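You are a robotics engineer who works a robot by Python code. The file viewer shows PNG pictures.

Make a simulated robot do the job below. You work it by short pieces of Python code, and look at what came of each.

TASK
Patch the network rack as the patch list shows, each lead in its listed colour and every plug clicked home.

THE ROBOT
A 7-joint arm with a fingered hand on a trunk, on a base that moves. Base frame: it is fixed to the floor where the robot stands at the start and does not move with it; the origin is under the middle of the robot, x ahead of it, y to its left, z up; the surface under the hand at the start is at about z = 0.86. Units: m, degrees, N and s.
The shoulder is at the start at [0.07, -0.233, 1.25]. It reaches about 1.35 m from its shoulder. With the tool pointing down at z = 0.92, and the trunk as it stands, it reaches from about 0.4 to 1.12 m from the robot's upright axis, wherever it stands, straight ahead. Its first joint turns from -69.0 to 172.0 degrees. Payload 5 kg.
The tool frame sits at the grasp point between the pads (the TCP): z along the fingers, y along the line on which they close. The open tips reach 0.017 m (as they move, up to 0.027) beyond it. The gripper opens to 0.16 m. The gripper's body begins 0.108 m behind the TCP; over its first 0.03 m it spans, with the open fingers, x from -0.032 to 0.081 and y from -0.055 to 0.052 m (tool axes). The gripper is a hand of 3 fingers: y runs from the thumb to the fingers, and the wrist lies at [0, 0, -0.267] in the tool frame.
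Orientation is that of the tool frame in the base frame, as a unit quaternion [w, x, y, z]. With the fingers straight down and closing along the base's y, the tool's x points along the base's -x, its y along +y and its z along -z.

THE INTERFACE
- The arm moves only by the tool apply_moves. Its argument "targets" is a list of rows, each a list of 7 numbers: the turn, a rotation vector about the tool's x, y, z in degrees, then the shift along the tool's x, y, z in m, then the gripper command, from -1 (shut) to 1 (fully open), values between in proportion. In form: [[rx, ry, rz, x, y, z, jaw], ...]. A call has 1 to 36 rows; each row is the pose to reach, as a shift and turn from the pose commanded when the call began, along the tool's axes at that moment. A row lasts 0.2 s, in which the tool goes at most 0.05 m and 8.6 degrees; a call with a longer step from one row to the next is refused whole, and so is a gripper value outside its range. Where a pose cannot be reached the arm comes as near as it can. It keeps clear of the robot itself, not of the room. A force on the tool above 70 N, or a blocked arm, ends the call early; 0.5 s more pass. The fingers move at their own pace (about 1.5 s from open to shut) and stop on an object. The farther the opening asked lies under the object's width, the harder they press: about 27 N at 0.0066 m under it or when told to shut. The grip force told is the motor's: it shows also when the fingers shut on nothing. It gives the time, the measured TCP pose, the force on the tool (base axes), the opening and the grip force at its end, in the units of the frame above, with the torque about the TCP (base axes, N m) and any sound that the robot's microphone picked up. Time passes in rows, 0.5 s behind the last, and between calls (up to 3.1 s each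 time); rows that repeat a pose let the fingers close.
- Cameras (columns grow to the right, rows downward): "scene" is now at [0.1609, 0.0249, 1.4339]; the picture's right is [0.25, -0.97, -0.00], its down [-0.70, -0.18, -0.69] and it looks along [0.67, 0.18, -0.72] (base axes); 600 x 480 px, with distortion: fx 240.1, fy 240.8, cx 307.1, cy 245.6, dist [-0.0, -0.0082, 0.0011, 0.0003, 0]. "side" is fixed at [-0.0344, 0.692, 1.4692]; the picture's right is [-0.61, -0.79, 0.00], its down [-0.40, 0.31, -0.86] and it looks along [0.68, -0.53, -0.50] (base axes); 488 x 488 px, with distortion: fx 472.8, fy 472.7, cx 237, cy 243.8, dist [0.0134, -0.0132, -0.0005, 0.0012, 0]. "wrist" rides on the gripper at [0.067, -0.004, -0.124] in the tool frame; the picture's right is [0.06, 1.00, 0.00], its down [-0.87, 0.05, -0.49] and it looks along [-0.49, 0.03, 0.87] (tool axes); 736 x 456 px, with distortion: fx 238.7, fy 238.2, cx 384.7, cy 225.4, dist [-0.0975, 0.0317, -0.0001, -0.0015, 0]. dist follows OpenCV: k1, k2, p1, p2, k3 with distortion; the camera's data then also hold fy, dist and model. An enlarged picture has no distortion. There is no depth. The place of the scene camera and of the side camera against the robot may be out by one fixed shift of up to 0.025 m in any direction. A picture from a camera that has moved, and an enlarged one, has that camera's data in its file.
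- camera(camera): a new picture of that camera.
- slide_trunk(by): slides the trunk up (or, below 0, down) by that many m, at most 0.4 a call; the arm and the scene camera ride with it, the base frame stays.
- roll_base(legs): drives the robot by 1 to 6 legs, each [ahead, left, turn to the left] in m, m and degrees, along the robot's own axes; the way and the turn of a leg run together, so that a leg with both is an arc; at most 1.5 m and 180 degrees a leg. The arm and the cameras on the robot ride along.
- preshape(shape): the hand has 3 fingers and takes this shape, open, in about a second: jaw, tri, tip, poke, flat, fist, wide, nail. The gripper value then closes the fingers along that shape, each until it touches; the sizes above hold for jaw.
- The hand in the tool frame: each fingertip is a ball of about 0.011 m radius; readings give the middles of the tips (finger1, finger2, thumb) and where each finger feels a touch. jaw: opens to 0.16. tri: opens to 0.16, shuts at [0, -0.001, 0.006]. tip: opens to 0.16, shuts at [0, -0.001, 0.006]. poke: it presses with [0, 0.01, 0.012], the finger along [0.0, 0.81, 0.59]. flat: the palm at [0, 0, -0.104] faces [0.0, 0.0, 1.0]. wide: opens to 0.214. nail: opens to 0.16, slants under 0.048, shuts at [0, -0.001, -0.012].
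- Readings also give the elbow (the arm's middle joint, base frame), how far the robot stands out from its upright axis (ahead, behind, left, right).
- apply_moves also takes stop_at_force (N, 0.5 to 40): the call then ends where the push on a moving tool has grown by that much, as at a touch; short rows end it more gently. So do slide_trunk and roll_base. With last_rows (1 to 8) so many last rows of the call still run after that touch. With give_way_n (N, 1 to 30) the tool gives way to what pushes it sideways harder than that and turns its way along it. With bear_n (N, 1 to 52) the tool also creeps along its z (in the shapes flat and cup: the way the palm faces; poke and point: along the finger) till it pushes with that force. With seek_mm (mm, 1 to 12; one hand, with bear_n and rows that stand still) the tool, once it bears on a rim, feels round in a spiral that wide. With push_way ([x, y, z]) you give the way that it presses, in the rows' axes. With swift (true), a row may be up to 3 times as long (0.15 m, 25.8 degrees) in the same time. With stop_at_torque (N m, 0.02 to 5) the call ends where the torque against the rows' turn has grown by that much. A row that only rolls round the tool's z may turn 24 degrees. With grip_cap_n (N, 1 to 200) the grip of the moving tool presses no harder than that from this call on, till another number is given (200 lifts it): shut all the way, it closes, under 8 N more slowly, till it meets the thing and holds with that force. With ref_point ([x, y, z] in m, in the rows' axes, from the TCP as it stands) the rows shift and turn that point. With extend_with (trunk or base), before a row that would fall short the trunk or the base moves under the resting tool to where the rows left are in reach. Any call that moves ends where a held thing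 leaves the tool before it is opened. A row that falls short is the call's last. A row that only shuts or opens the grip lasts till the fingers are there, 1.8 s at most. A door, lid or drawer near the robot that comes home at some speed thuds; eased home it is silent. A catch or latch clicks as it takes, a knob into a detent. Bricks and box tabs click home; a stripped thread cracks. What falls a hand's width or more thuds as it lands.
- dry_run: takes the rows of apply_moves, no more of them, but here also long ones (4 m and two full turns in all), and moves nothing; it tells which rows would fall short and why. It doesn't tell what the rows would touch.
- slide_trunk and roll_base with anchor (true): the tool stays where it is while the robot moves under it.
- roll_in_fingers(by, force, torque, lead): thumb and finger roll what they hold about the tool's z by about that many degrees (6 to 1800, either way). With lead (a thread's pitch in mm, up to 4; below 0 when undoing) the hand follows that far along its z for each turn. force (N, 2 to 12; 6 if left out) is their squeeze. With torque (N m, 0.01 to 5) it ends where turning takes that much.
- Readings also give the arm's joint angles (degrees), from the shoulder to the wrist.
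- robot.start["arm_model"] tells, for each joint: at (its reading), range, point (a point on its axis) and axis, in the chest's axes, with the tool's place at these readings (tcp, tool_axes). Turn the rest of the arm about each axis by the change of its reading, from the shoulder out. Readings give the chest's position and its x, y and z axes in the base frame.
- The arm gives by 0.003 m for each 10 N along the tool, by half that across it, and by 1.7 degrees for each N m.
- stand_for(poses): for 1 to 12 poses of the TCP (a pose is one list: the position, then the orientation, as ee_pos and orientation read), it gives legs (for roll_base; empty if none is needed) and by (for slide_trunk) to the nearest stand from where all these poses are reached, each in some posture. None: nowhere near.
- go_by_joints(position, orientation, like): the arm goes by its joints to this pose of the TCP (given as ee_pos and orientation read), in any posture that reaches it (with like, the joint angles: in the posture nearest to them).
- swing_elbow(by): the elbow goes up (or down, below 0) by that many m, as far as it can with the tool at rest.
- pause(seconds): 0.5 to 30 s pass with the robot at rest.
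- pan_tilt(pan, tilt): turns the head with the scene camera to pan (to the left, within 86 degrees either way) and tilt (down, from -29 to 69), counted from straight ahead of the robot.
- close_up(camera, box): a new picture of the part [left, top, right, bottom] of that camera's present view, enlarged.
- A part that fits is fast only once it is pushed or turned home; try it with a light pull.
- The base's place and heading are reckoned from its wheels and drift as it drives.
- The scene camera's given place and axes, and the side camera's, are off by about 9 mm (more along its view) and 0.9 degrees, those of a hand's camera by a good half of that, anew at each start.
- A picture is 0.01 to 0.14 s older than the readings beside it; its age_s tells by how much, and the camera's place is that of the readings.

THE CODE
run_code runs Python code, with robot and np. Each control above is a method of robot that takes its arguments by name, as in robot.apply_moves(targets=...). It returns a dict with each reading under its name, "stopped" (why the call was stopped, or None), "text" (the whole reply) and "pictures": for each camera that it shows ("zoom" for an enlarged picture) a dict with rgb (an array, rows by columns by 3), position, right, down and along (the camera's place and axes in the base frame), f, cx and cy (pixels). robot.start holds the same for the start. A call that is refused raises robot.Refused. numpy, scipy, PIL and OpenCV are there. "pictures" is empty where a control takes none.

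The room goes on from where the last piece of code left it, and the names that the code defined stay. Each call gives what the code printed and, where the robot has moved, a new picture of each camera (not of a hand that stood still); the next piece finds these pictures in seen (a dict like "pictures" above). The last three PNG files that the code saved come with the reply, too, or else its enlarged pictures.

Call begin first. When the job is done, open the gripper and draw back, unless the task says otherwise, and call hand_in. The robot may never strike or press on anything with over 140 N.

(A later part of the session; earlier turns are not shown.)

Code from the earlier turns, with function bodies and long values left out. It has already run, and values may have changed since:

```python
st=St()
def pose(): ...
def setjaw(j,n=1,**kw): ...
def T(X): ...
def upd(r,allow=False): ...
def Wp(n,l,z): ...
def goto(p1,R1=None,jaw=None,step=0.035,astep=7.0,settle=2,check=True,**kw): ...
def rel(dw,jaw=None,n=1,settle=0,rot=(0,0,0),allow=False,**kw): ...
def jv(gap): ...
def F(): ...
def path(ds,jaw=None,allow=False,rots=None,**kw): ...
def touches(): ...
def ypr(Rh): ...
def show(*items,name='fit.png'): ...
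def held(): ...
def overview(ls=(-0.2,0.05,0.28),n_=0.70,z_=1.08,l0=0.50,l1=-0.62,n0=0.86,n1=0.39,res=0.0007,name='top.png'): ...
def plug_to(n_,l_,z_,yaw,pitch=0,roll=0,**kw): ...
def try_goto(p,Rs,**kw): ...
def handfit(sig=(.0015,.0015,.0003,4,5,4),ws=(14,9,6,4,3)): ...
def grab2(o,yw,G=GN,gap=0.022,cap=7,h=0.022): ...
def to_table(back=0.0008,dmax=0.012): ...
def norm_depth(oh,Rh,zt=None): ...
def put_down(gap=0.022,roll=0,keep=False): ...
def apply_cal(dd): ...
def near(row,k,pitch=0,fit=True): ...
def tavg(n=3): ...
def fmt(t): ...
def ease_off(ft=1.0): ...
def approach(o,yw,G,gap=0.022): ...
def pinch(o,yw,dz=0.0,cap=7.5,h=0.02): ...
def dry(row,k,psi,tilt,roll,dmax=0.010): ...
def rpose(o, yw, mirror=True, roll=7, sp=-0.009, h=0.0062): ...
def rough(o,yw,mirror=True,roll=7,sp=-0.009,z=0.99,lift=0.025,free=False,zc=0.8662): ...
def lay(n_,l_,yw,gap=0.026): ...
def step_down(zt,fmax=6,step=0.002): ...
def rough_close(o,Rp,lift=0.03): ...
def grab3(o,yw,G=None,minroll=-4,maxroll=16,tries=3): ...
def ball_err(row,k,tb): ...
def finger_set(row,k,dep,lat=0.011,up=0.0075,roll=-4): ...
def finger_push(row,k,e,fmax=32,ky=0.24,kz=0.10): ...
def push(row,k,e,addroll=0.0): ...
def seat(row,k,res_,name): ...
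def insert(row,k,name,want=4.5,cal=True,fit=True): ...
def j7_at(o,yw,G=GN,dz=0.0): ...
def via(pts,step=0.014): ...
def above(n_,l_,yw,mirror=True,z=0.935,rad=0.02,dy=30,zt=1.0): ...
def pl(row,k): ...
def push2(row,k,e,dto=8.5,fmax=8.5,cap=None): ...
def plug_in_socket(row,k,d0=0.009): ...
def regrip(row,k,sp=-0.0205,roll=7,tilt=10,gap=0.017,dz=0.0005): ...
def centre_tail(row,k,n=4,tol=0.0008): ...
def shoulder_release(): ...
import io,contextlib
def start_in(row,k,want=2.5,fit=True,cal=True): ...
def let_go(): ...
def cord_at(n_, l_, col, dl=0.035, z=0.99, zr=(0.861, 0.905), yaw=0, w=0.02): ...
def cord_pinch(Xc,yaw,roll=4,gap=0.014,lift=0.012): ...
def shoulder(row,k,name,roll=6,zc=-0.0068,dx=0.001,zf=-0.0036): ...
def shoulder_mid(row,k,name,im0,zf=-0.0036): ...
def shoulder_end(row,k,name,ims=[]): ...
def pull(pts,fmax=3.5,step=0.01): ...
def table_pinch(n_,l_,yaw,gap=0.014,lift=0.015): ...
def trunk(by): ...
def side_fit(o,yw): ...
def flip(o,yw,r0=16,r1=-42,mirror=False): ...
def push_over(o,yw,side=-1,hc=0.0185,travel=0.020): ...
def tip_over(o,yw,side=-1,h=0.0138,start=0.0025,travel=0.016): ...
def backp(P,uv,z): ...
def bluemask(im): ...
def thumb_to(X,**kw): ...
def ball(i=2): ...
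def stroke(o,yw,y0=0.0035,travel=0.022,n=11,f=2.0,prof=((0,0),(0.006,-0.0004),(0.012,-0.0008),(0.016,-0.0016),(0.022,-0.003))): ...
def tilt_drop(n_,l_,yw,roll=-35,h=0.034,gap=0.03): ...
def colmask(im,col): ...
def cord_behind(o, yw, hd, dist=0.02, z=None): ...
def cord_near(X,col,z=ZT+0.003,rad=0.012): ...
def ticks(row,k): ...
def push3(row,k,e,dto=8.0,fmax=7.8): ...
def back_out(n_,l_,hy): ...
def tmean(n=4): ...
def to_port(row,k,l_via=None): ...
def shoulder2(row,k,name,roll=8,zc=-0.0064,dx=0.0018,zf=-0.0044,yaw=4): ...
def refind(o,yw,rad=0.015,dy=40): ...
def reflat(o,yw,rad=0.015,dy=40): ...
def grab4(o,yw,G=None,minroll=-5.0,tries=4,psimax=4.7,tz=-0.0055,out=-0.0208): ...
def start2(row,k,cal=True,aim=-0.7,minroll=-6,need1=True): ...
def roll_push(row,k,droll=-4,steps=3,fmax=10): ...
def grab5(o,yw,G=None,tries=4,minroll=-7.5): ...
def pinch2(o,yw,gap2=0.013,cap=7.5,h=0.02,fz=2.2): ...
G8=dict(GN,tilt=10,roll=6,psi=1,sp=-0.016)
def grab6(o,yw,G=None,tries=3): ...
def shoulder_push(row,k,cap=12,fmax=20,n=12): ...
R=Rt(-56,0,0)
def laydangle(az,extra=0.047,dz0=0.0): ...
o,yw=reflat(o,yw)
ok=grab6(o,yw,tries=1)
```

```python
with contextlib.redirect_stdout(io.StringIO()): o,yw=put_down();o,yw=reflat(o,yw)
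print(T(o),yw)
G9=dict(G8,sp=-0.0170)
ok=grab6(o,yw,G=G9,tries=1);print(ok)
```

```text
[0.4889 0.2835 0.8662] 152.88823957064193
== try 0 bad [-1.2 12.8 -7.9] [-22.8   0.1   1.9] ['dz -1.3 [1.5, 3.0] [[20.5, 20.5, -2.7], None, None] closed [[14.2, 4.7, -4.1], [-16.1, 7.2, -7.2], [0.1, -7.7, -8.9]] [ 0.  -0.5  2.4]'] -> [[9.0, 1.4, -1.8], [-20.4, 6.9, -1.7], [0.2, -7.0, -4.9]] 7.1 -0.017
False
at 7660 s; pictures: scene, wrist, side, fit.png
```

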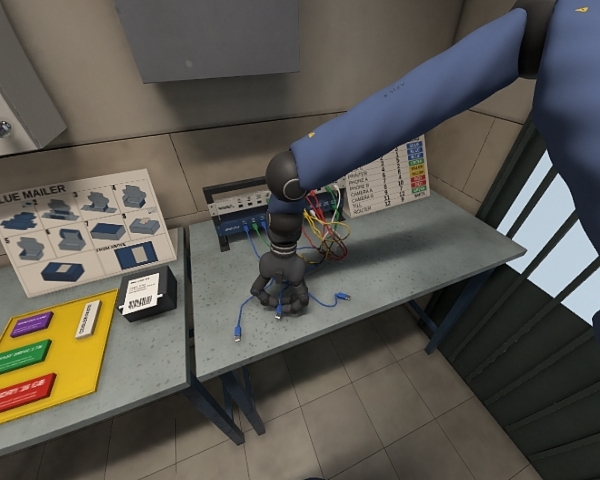

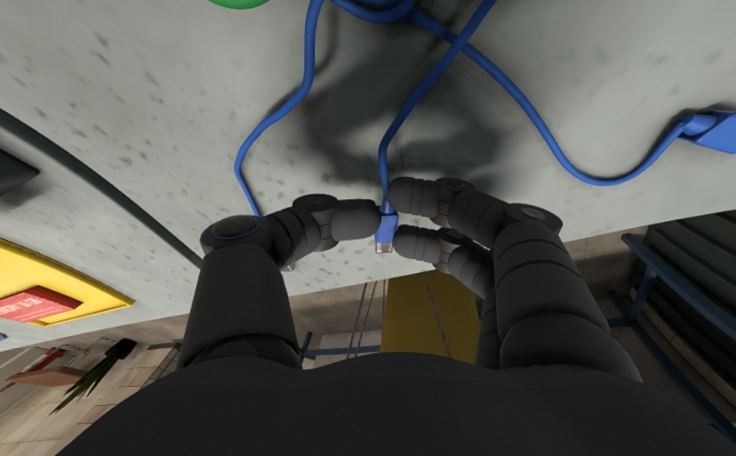

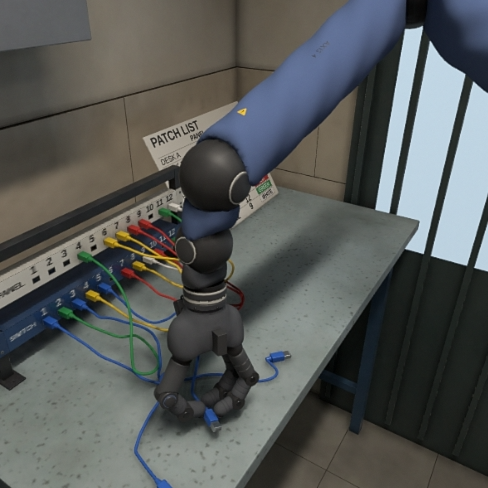

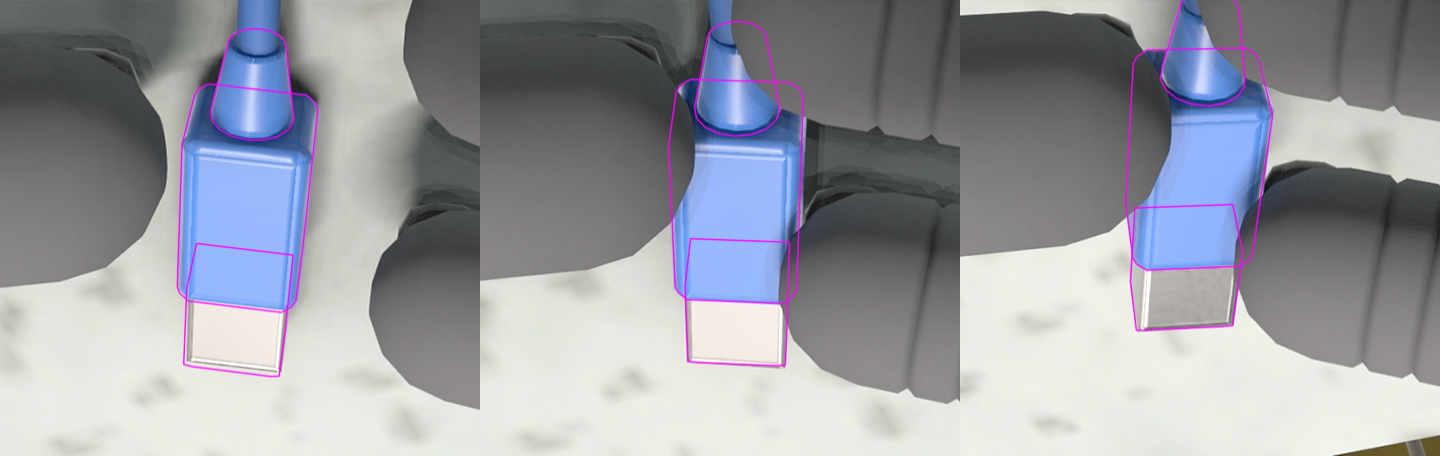

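```python
with contextlib.redirect_stdout(io.StringIO()): o,yw=put_down();o,yw=reflat(o,yw)
print(T(o),yw)
G9=dict(G8,sp=-0.0182)
ok=grab6(o,yw,G=G9,tries=1);print(ok)
```

```text
[0.4878 0.2804 0.8662] 155.23427943613027
== try 0 bad [-3.9 14.4  4.7] [-27.6   2.5   3.4] ['dz 0.0 [0.2, 1.0, 2.9] [[20.5, 20.2, -2.7], None, None] closed [[21.4, 8.2, -1.8], [-17.6, 6.8, -5.1], [-4.8, -8.9, -7.0]] [ 0.2 -0.2  1.6]'] -> [None, [-16.9, 6.8, -4.3], [-4.8, -7.8, -4.3]] 2.9 -0.0182
False
at 7694 s; pictures: scene, wrist, side, fit.png
```

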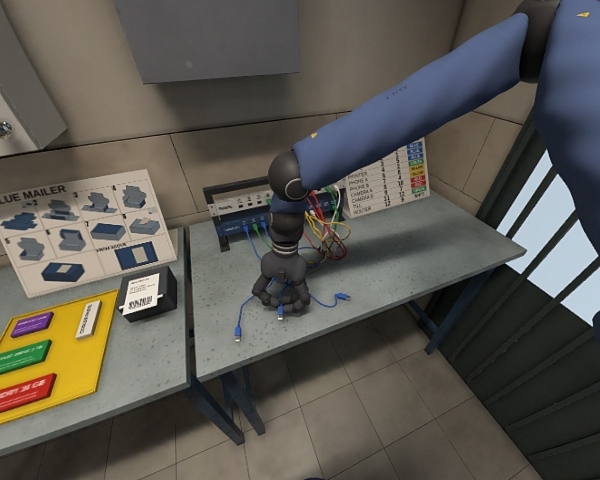

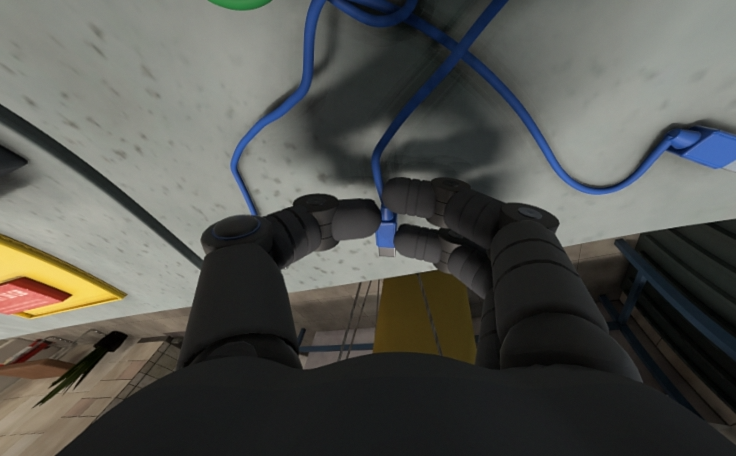

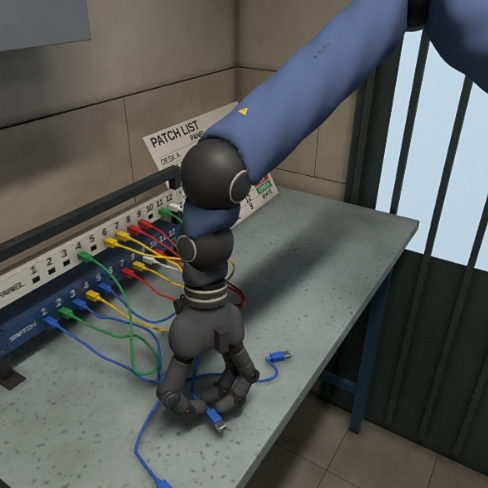

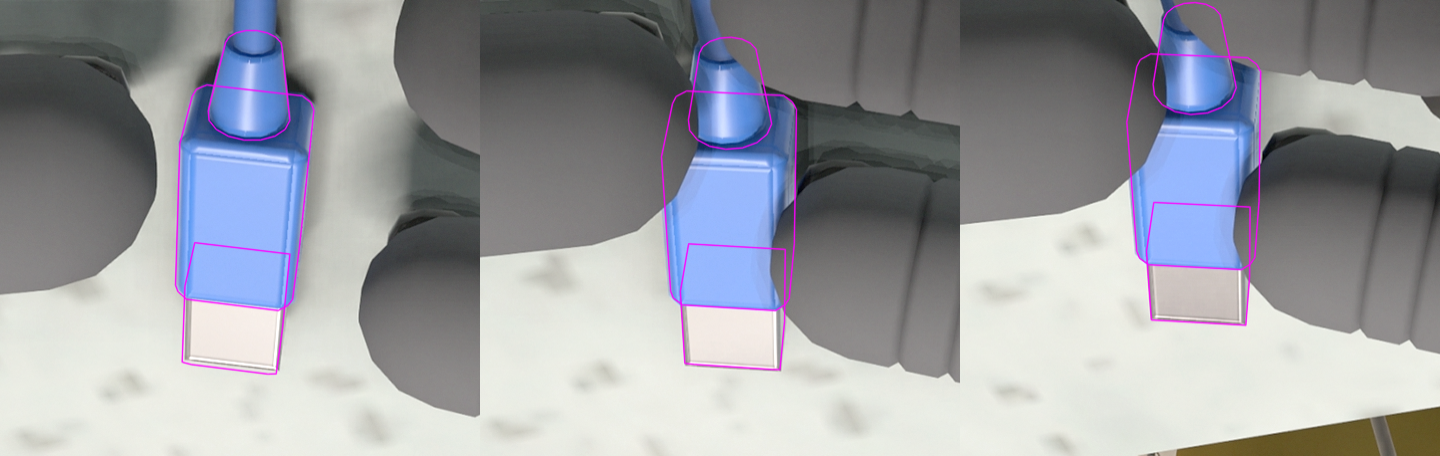

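```python
plug_to(0.50,0.285,0.895,110,step=0.012,settle=1,stop_at_force=4);print(fmt(touches()));a=handfit()
plug_to(0.53,0.29,0.915,60,step=0.012,settle=1,stop_at_force=4);upd(robot.pause(seconds=2));print(fmt(touches()));b=handfit()
show(a,b)
```

```text
[None, [-18.7, 6.8, -3.4], [-5.7, -7.5, -2.7]]
in hand d mm [-0.2  0.2  0.1] ypr [-1.3 -2.8  2.2] rms 0.43 score 90 sd [0.2 0.1 0.3 0.2 0.4 0.6]
oh [-27.5   2.4   4.4] psi,tilt,roll [-1.9 17.2  6.9] 7.5 [None, [-10.3, 5.6, 4.3], [-23.5, -8.2, 1.4]]
[None, [-19.5, 6.9, -3.0], [-4.6, -8.9, -3.2]]
in hand d mm [-0.2 -0.   0.1] ypr [-0.  -0.8  1.4] rms 0.45 score 88 sd [0.2 0.1 0.3 0.2 0.4 0.7]
oh [-27.5   2.5   4.7] psi,tilt,roll [-1.5 18.1  8.3] 8.3 [None, [-9.7, 5.8, 4.2], [-25.0, -9.5, 1.9]]
at 7700 s; pictures: scene, wrist, side, fit.png
```

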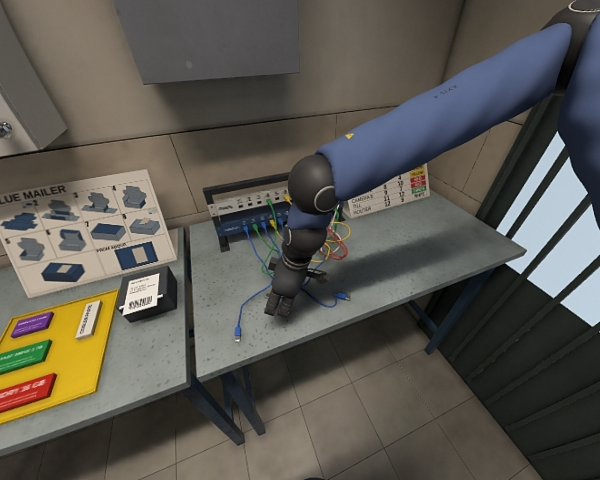

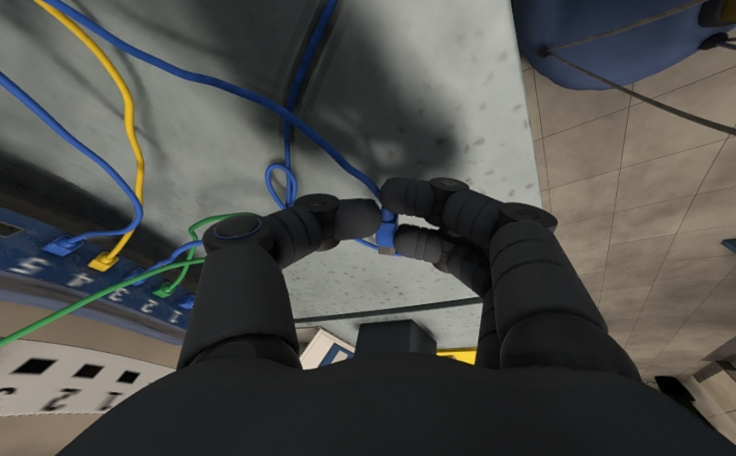

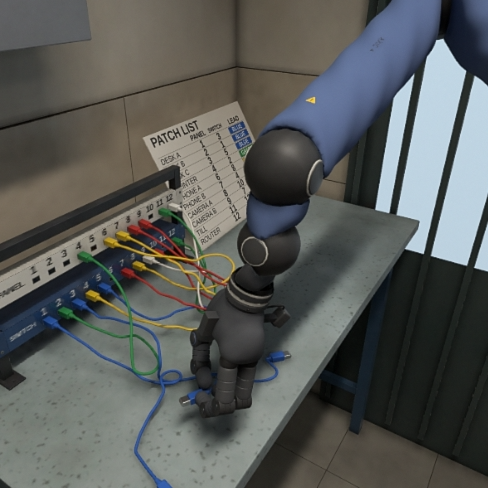

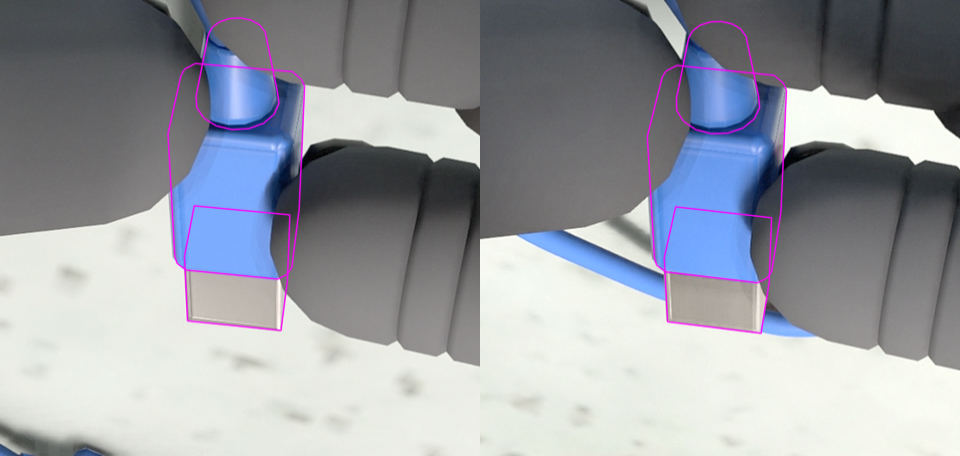

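```python
plug_to(0.505,0.287,0.89,110,step=0.012,settle=0,stop_at_force=4)
plug_to(0.492,0.281,0.882,148,step=0.012,settle=1,stop_at_force=4)
o,yw=put_down();o,yw=reflat(o,yw);print(T(o),yw)
```

```text
STOPPED: stopped in row 8: the force on the tool changed by as much as was asked; the commanded pose now lies on the row's line, as far along as the tool got
down [0.4927 0.2798 0.8688]
found [0.4934 0.2842 0.866 ] 148.22212004547941 0.61
plug [0.4938 0.2831 0.8659] yaw 150.3 rms 0.60 sc 175 dz -0.3 | [0.4941 0.2829 0.8662] 150.3154532378834
at 7714 s; pictures: scene, wrist, side, fit.png
```

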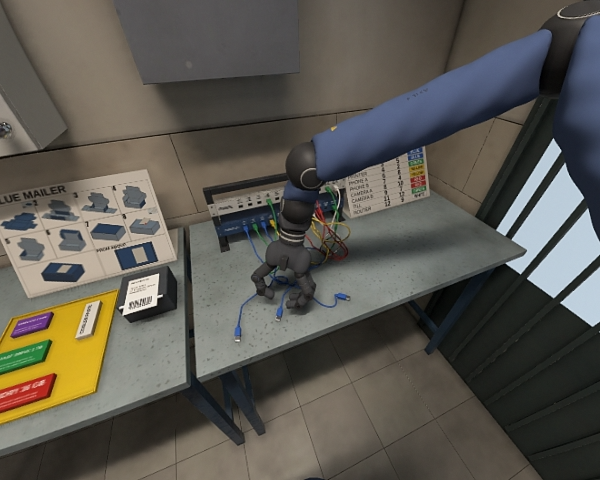

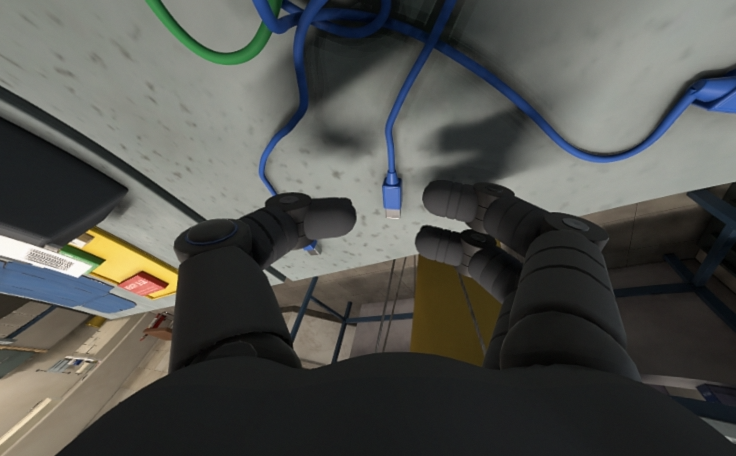

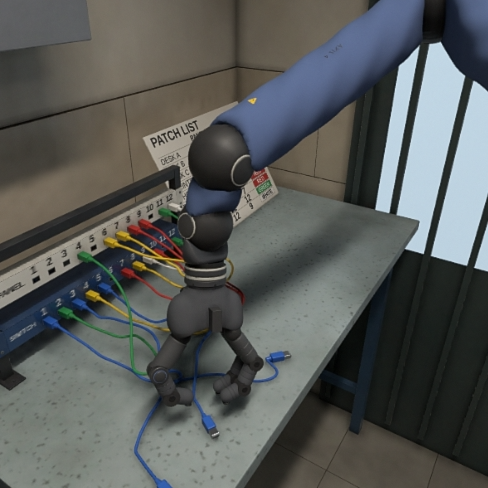

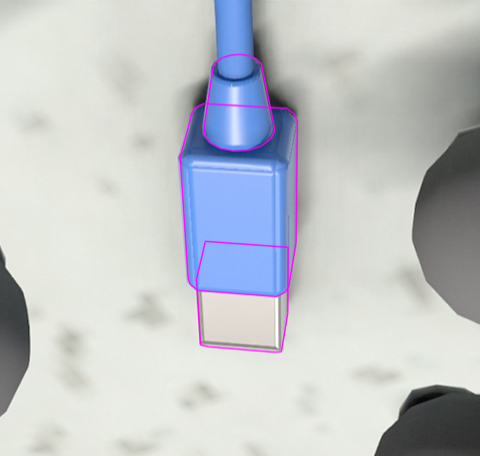

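```python
G9=dict(G8,sp=-0.0169)
ok=grab6(o,yw,G=G9,tries=3);print(ok)
```

```text
== try 0 OK [-2.2 17.1 -1.6] [-24.    0.9   3.4] ['dz -1.3 [1.2, 3.2] [[20.3, 19.6, -3.3], None, None] closed [[13.9, 2.9, -3.2], [-18.2, 7.3, -6.0], [-2.7, -7.7, -9.3]] [ 0.4 -0.4  1.9]'] -> [[9.0, 0.1, -2.2], [-20.8, 6.7, -2.0], [-1.1, -6.8, -6.1]] 5.5 -0.0169
True
at 7737 s; pictures: scene, wrist, side, fit.png
```

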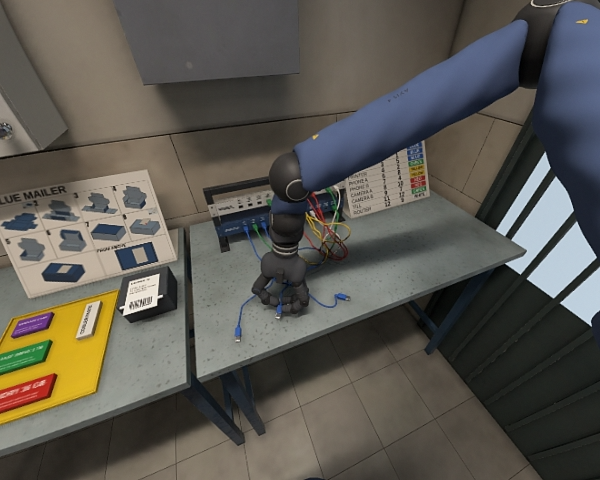

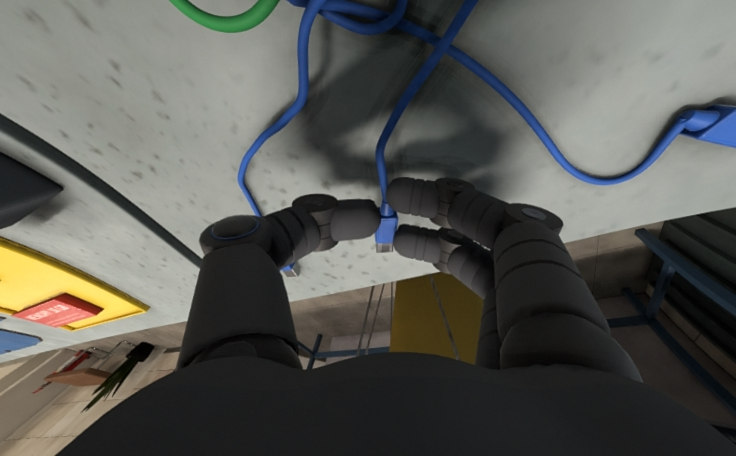

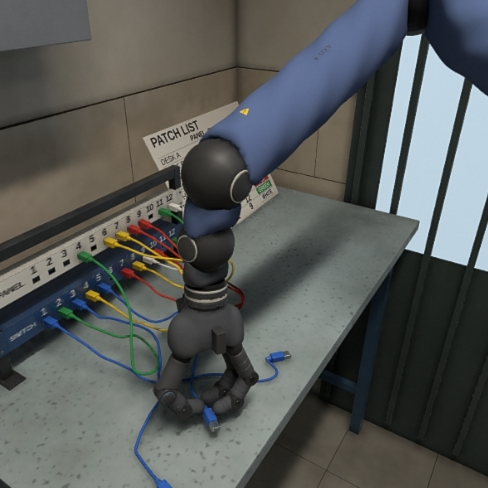

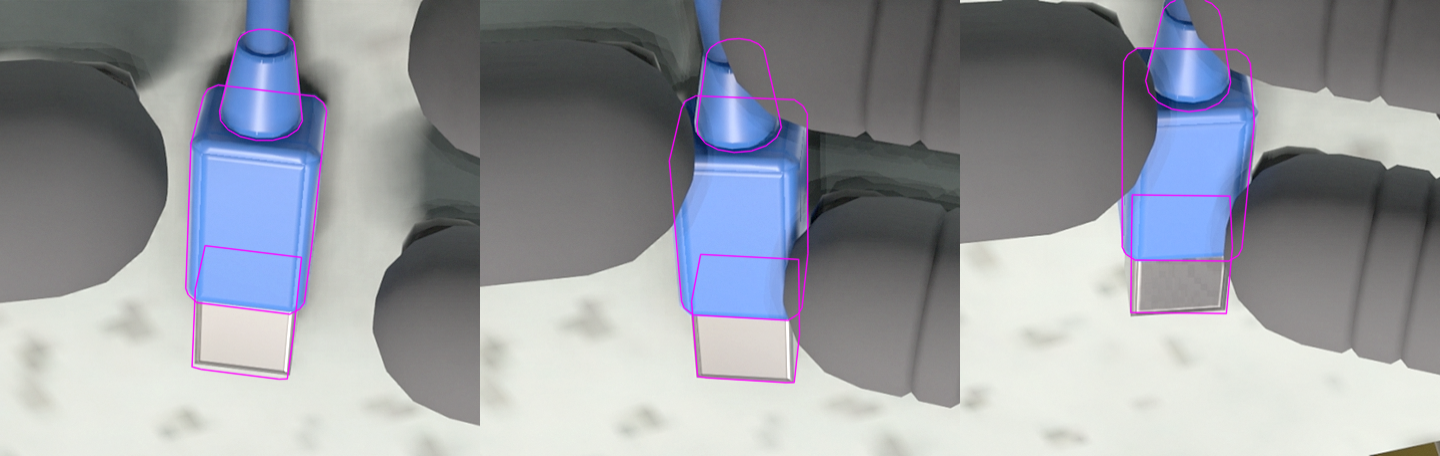

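```python
plug_to(0.52,0.27,0.915,110,step=0.012,settle=1,stop_at_force=4);print(fmt(touches()));a=handfit()
assert touches()[0] is not None and ypr(st.Rh)[1]<20
plug_to(0.58,0.25,0.975,70,step=0.012,settle=1,stop_at_force=4);print(fmt(touches()));b=handfit()
show(a,b)
```

```text
[[9.1, -0.1, -1.1], [-21.3, 6.4, -1.7], [-1.4, -6.7, -6.4]]
in hand d mm [0.2 0.2 0.3] ypr [-1.   0.8 -5.1] rms 0.68 score 89 sd [0.2 0.  0.3 0.1 0.3 0.7]
oh [-23.7   0.5   3. ] psi,tilt,roll [-2.6 16.1 -6.9] 5.0 [[-32.7, 0.4, -5.2], [-3.6, 5.4, 4.5], [-24.1, -7.2, 2.0]]
[[9.4, 0.6, -0.2], [-20.3, 7.3, -2.1], [-1.2, -6.8, -4.8]]
in hand d mm [-0.3  0.2  0.2] ypr [ 1.3 -0.3  1.7] rms 0.89 score 79 sd [0.2 0.1 0.3 0.2 0.4 0.8]
oh [-23.8   1.2   3.2] psi,tilt,roll [-3.5 16.5 -5.2] 4.9 [[-32.8, 1.1, -6.3], [-4.7, 5.9, 4.6], [-24.2, -7.2, 0.5]]
at 7744 s; pictures: scene, wrist, side, fit.png
```

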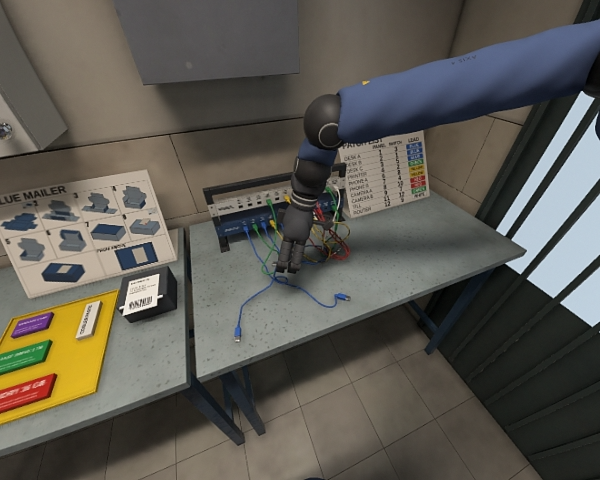

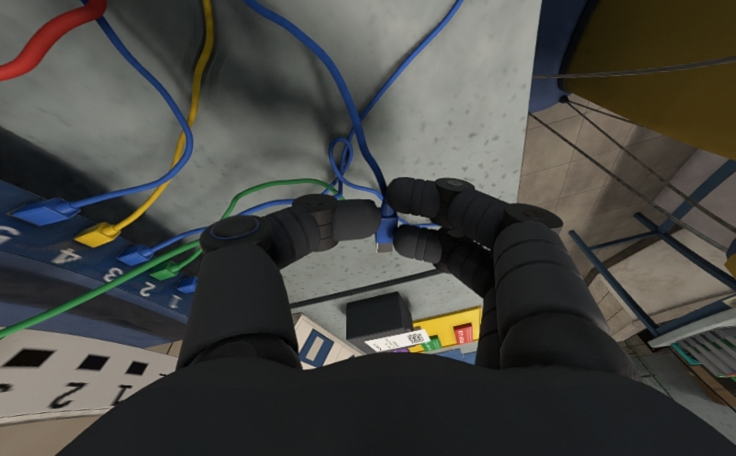

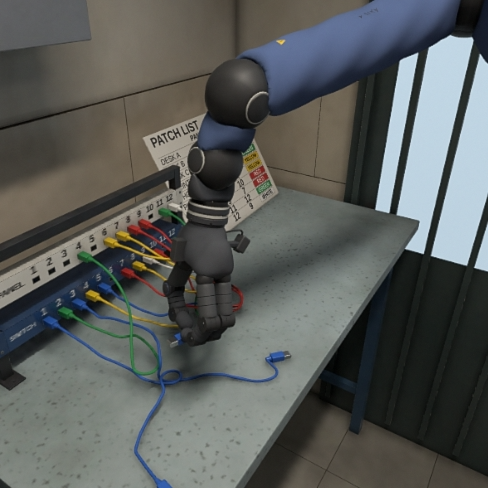

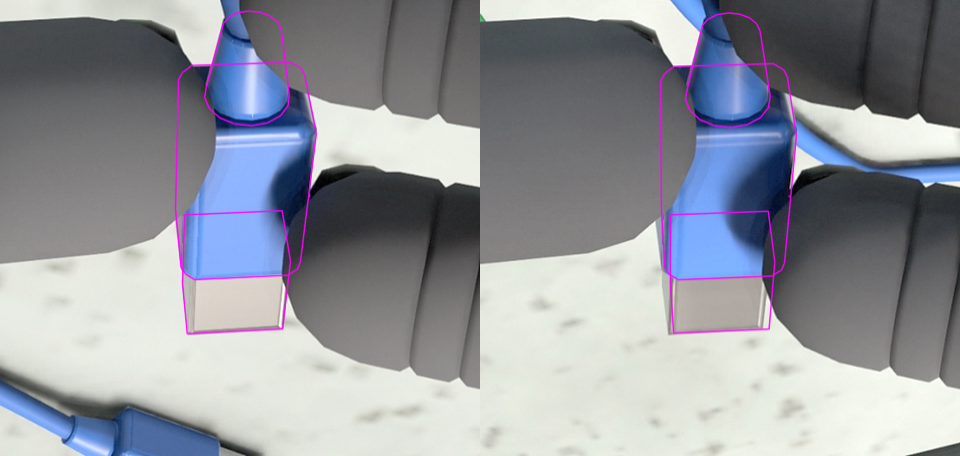

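```python
l3=pl('P',3)[1]
plug_to(0.66,0.245,1.025,35,step=0.012,settle=0,stop_at_force=4);held()
plug_to(0.74,l3+0.008,1.042,10,step=0.012,settle=0,stop_at_force=4);held()
plug_to(0.776,l3,1.034,0,step=0.008,settle=2,stop_at_force=4);upd(robot.pause(seconds=0.6))
print(F(),fmt(touches()));show(handfit(),handfit())
```

```text
[-0.  -0.2  0. ] [[9.0, 0.5, -1.3], [-20.3, 7.2, -2.6], [-1.2, -7.3, -5.5]]
in hand d mm [ 1.  -0.8  0. ] ypr [-0.2  4.1 -0.8] rms 0.43 score 78 sd [0.2 0.1 0.3 0.2 0.3 0.7]
oh [-23.1   0.4   1.8] psi,tilt,roll [-3.4 12.4 -5.8] 5.2 [[-32.0, 1.7, -3.9], [-3.5, 6.6, 4.4], [-23.3, -7.0, 1.7]]
in hand d mm [-0. -0.  0.] ypr [ 0.  -0.  -0.1] rms 0.44 score 78 sd [0.2 0.1 0.3 0.2 0.3 0.7]
oh [-23.1   0.4   1.8] psi,tilt,roll [-3.4 12.4 -5.8] 5.2 [[-32.0, 1.7, -3.9], [-3.5, 6.5, 4.4], [-23.3, -7.0, 1.6]]
at 7755 s; pictures: scene, wrist, side, fit.png
```

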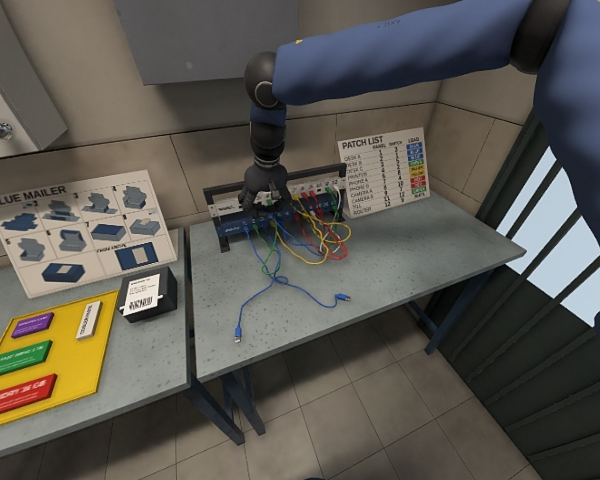

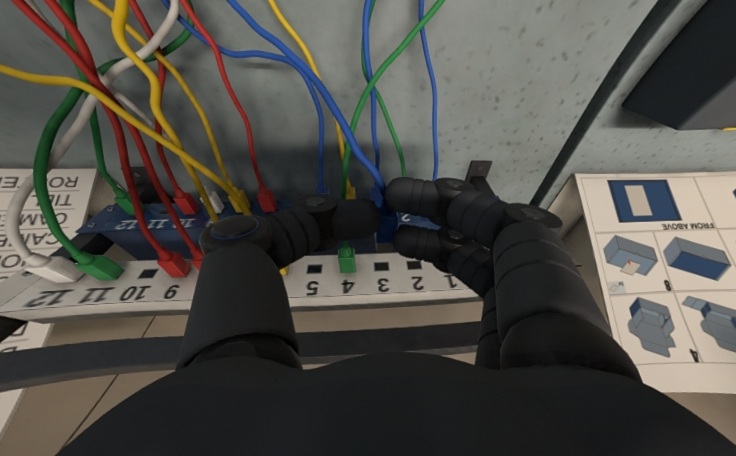

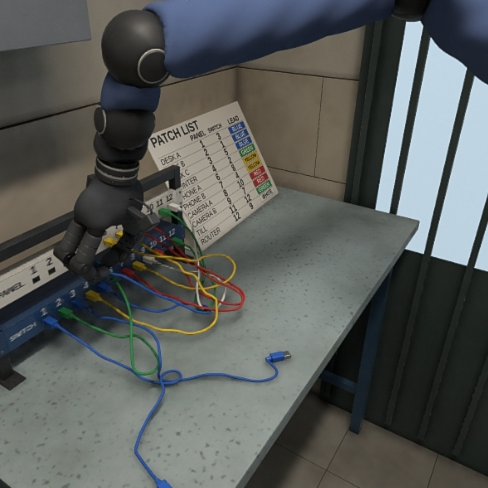

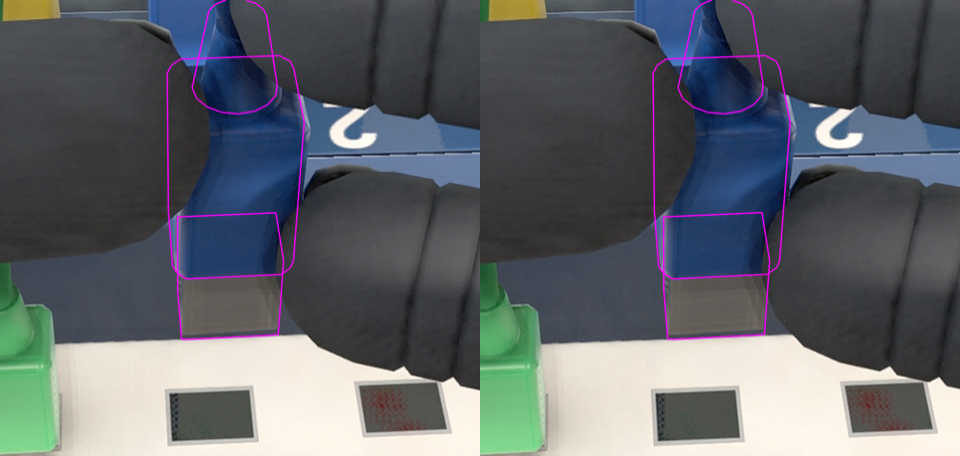

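```python
why=start2('P',3,aim=-2,minroll=-13,need1=False);print(why,F(),fmt(touches()))
```

```text
in hand d mm [-0. -0.  0.] ypr [-0.  0. -0.] rms 0.44 score 77 sd [0.2 0.1 0.3 0.2 0.3 0.7]
oh [-23.1   0.4   1.8] psi,tilt,roll [-3.4 12.4 -5.8] 5.2 [[-32.0, 1.7, -3.9], [-3.5, 6.5, 4.4], [-23.3, -7.0, 1.6]]
e [-1.7 -0.2  0.1] [ 0.3 -2.3 -0.4] [-3.7 14.7 -6.5] [None, [-21.0, 7.1, -1.5], [-2.0, -8.0, -6.0]]
e [-2.   0.2 -0. ] [-0.3 -1.9 -2.1]
-1.0:[-0.3, -0.7, -0.4] 0.2:[0.0, -0.4, -0.3] 1.2:[-0.4, -0.4, -0.2] 2.2:[-1.2, 0.8, 0.1] 2.8:[-3.6, -0.3, 0.5] 3.5:[-5.3, 0.2, 1.1] 4.8:[-4.4, -0.4, -0.5] 6.0:[-4.0, 0.3, -0.8] 6.6:[-6.5, 0.0, 0.7] 7.6:[-6.8, 0.5, 1.0] 8.2:[-9.6, 1.2, 0.2] [[9.0, 0.0, -1.0], [-20.7, 7.4, -1.5], [-0.5, -7.9, -5.8]] force
force [-9.6  1.2  0.2] [[9.0, 0.0, -1.0], [-20.7, 7.4, -1.5], [-0.5, -7.9, -5.8]]
at 7787 s; pictures: scene, wrist, side, fit.png
```

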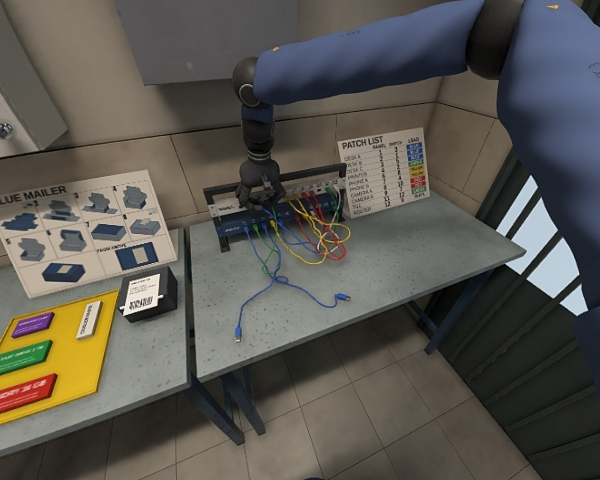

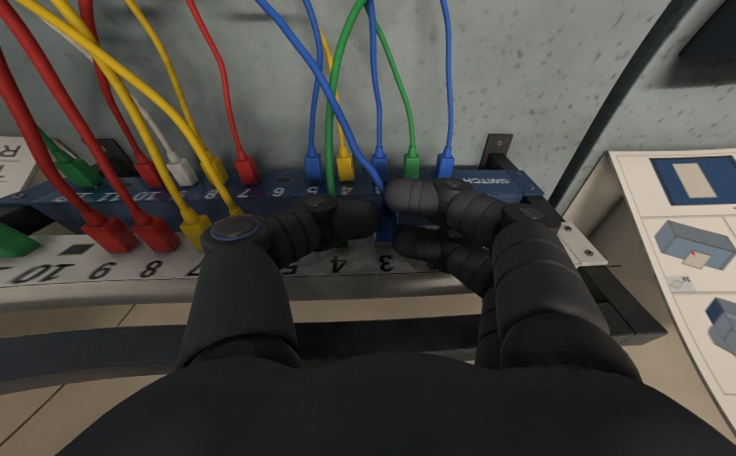

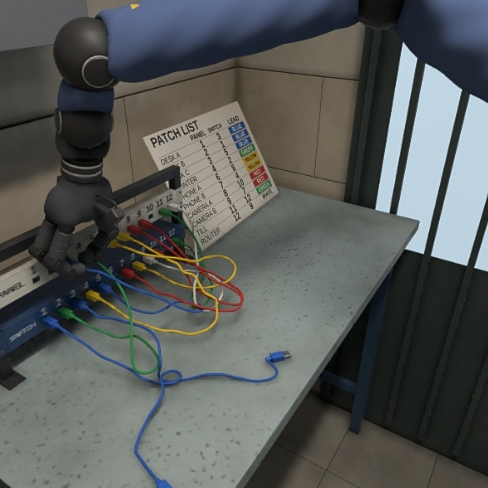

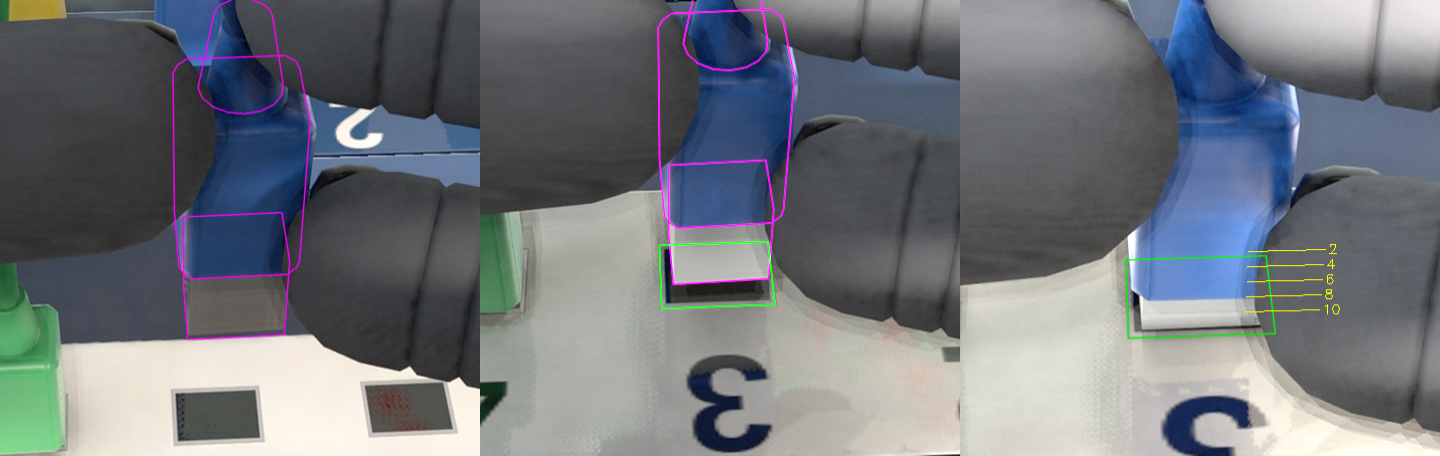

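```python
let_go(); print(shoulder2('P',3,'P3',roll=9,zc=-0.0062,zf=-0.0042))
```

```text
tail [-28.7  -1.4  -3.2] dep 8.1
want [-26.9  -0.9  -6.2] at [-26.9  -0.9  -6. ] [-1.7 -0.1  2.7] [None, None, [-3.3, -24.4, -7.1]]
closed [-1.5 -0.4  2.5] [None, [-12.0, 4.7, -5.6], [-4.9, -11.6, -11.2]]
  tail [-30.1  -0.4  -1.3] c [-26.7  -0.8  -6.3] [-1.5 -0.4  2.5] [None, [-12.0, 4.7, -5.6], [-4.9, -11.6, -11.2]]
  tail [-30.1  -0.   -1.2] c [-26.9  -0.7  -5. ] [-1.7  0.2 -0.1] [None, [-12.2, 5.1, -5.9], [-4.5, -9.7, -10.7]]
  >> heard: snap
[-4.5, -0.2, 0.5] [-6.7, -0.5, 2.5] [-10.0, -0.7, 1.1] [-11.3, -1.6, 3.2] [-14.4, -0.9, 2.8] [-15.7, 0.1, 2.4] [-17.9, -1.1, 3.7] [-16.2, -0.6, 3.4] [-16.2, -0.8, 3.1] [-16.2, -0.2, 2.9] SNAP [-14.0, -0.8, 4.4] [-20.5, -1.3, 2.7] [None, [-13.3, 4.4, -5.9], [-3.0, -11.1, -10.1]] True
rack n=9 dt [-1.1 -1.6 -0.7] rms 0.12 | depth 13.8 [-0.  -0.1] [-0.2  5.1  0.4] rms 0.83 sc 128
OK ['S12', 'S10', 'S5', 'S9', 'S8', 'P12', 'S7', 'P9', 'S4', 'P8', 'P7', 'S3', 'S2', 'P6', 'P11', 'P4', 'S1', 'P3']
None
at 7831 s; pictures: scene, wrist, side, fit.png
```

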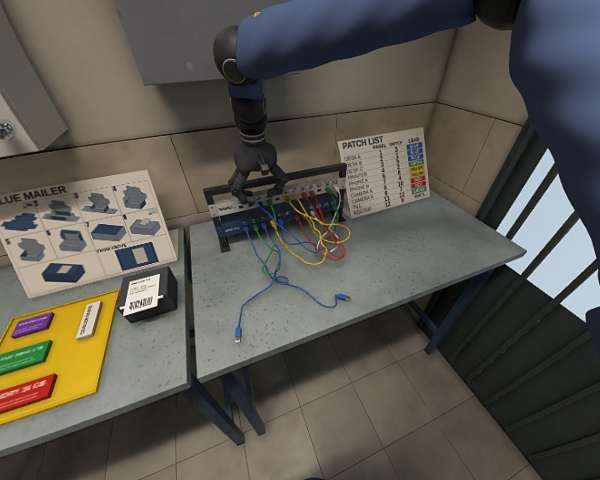

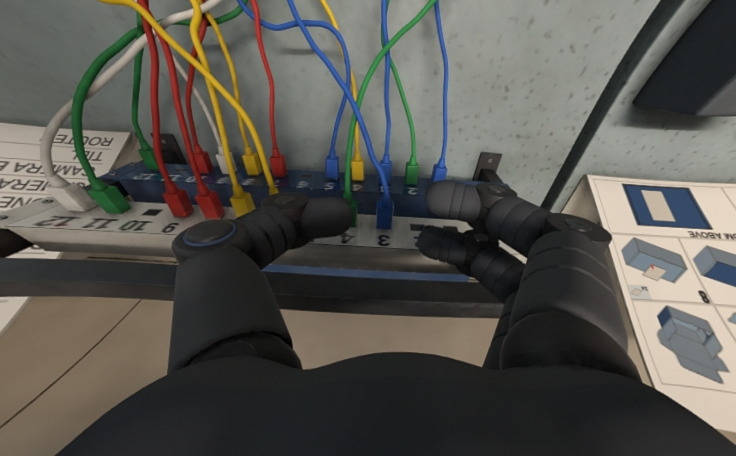

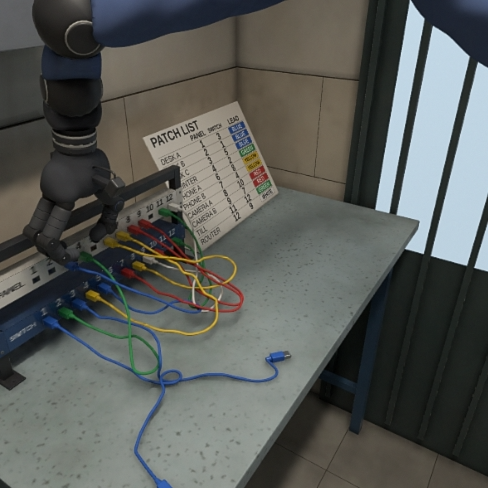

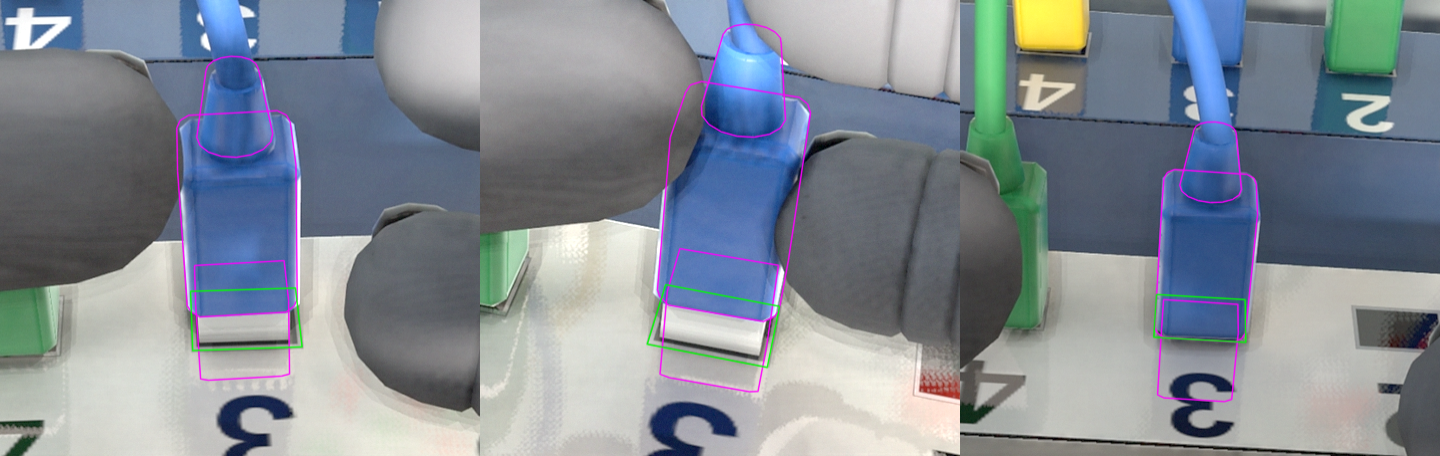

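```python
p,R=pose();c=T(p);goto(Wp(0.72,c[1]+0.04,1.07),R,step=0.02,settle=0,stop_at_force=5)
o,yw=above(0.492,0.393,165,mirror=False,zt=1.03)
o,a=side_fit(o,yw);print(T(o),a,st.r['joint angles'])
```

```text
found [0.4785 0.3937 0.866 ] 167 0.59
plug [0.4787 0.3932 0.8655] yaw 166.7 rms 0.85 sc 155 dz -1.2 | 160 [0.4792 0.393  0.8668] [166.7  -3.2  -1.9] 0.61
139 [0.4795 0.393  0.8679] [166.7   1.3 -82.8] 0.68
138 [0.4793 0.3934 0.8686] [166.3   6.5  77.5] 0.66
[0.4791 0.393  0.8662] [166.7473  -3.2494  -1.9455] [121.4, 7.8, -117.9, 128.1, -47.3, 7.8, -61.6]
at 7847 s; pictures: scene, wrist, side, fit.png
```

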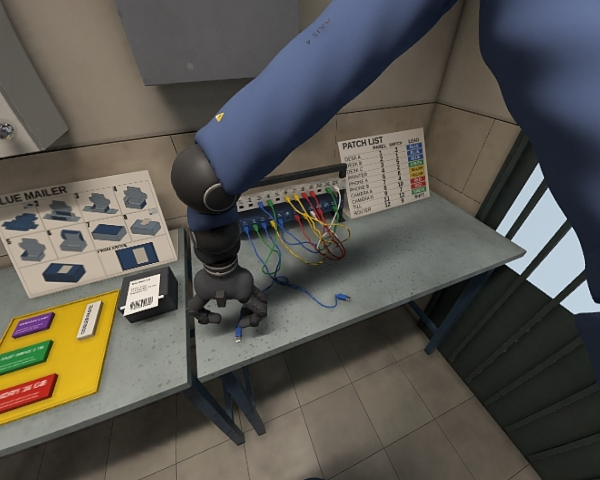

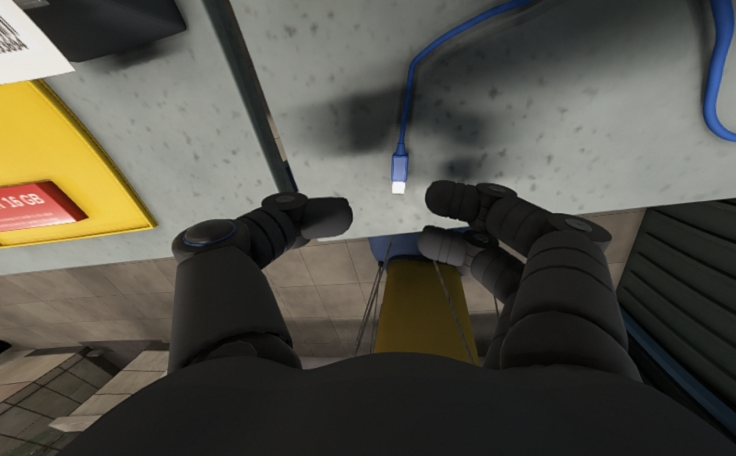

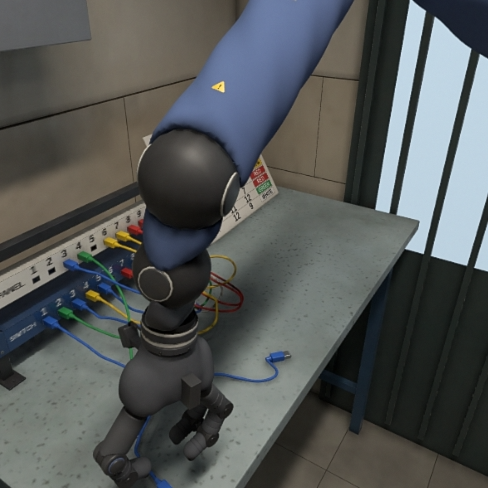

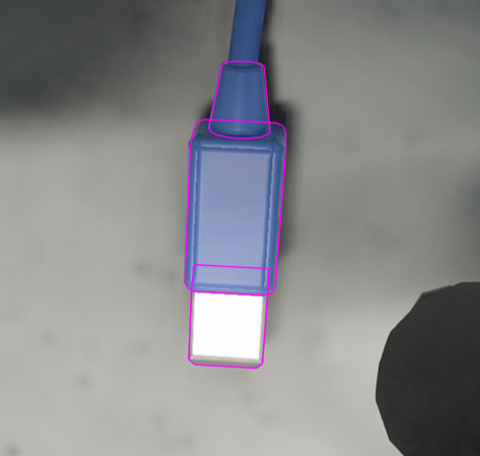

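```python
ok=grab6(o,a[0],G=dict(G8,sp=-0.0167),tries=2);print(ok)
```

```text
== try 0 bad [-5.1 14.  -6.3] [-23.9   1.4   3. ] ['dz -0.9 [1.2, 2.4] [[20.3, 18.5, -2.6], None, None] closed [None, [-19.2, 7.5, -3.8], [-2.0, -8.6, -7.7]] [ 0.2 -0.6  2.7]'] -> [None, [-21.1, 7.9, -0.5], [-2.0, -7.1, -4.8]] 3.6 -0.0167
== try 1 OK [-3.9 13.5 -4.3] [-23.9   1.5   3.8] ['dz -0.8 [0.0, 1.3, 2.8] [[21.8, 19.9, -2.8], None, None] closed [[13.9, 3.1, -3.0], [-17.4, 7.2, -5.8], [-0.9, -7.3, -9.5]] [ 0.  -0.3  3.4]'] -> [[9.0, 1.2, -2.4], [-21.3, 7.6, -1.9], [-0.1, -6.7, -6.0]] 5.4 -0.0167
True
at 7904 s; pictures: scene, wrist, side, fit.png
```

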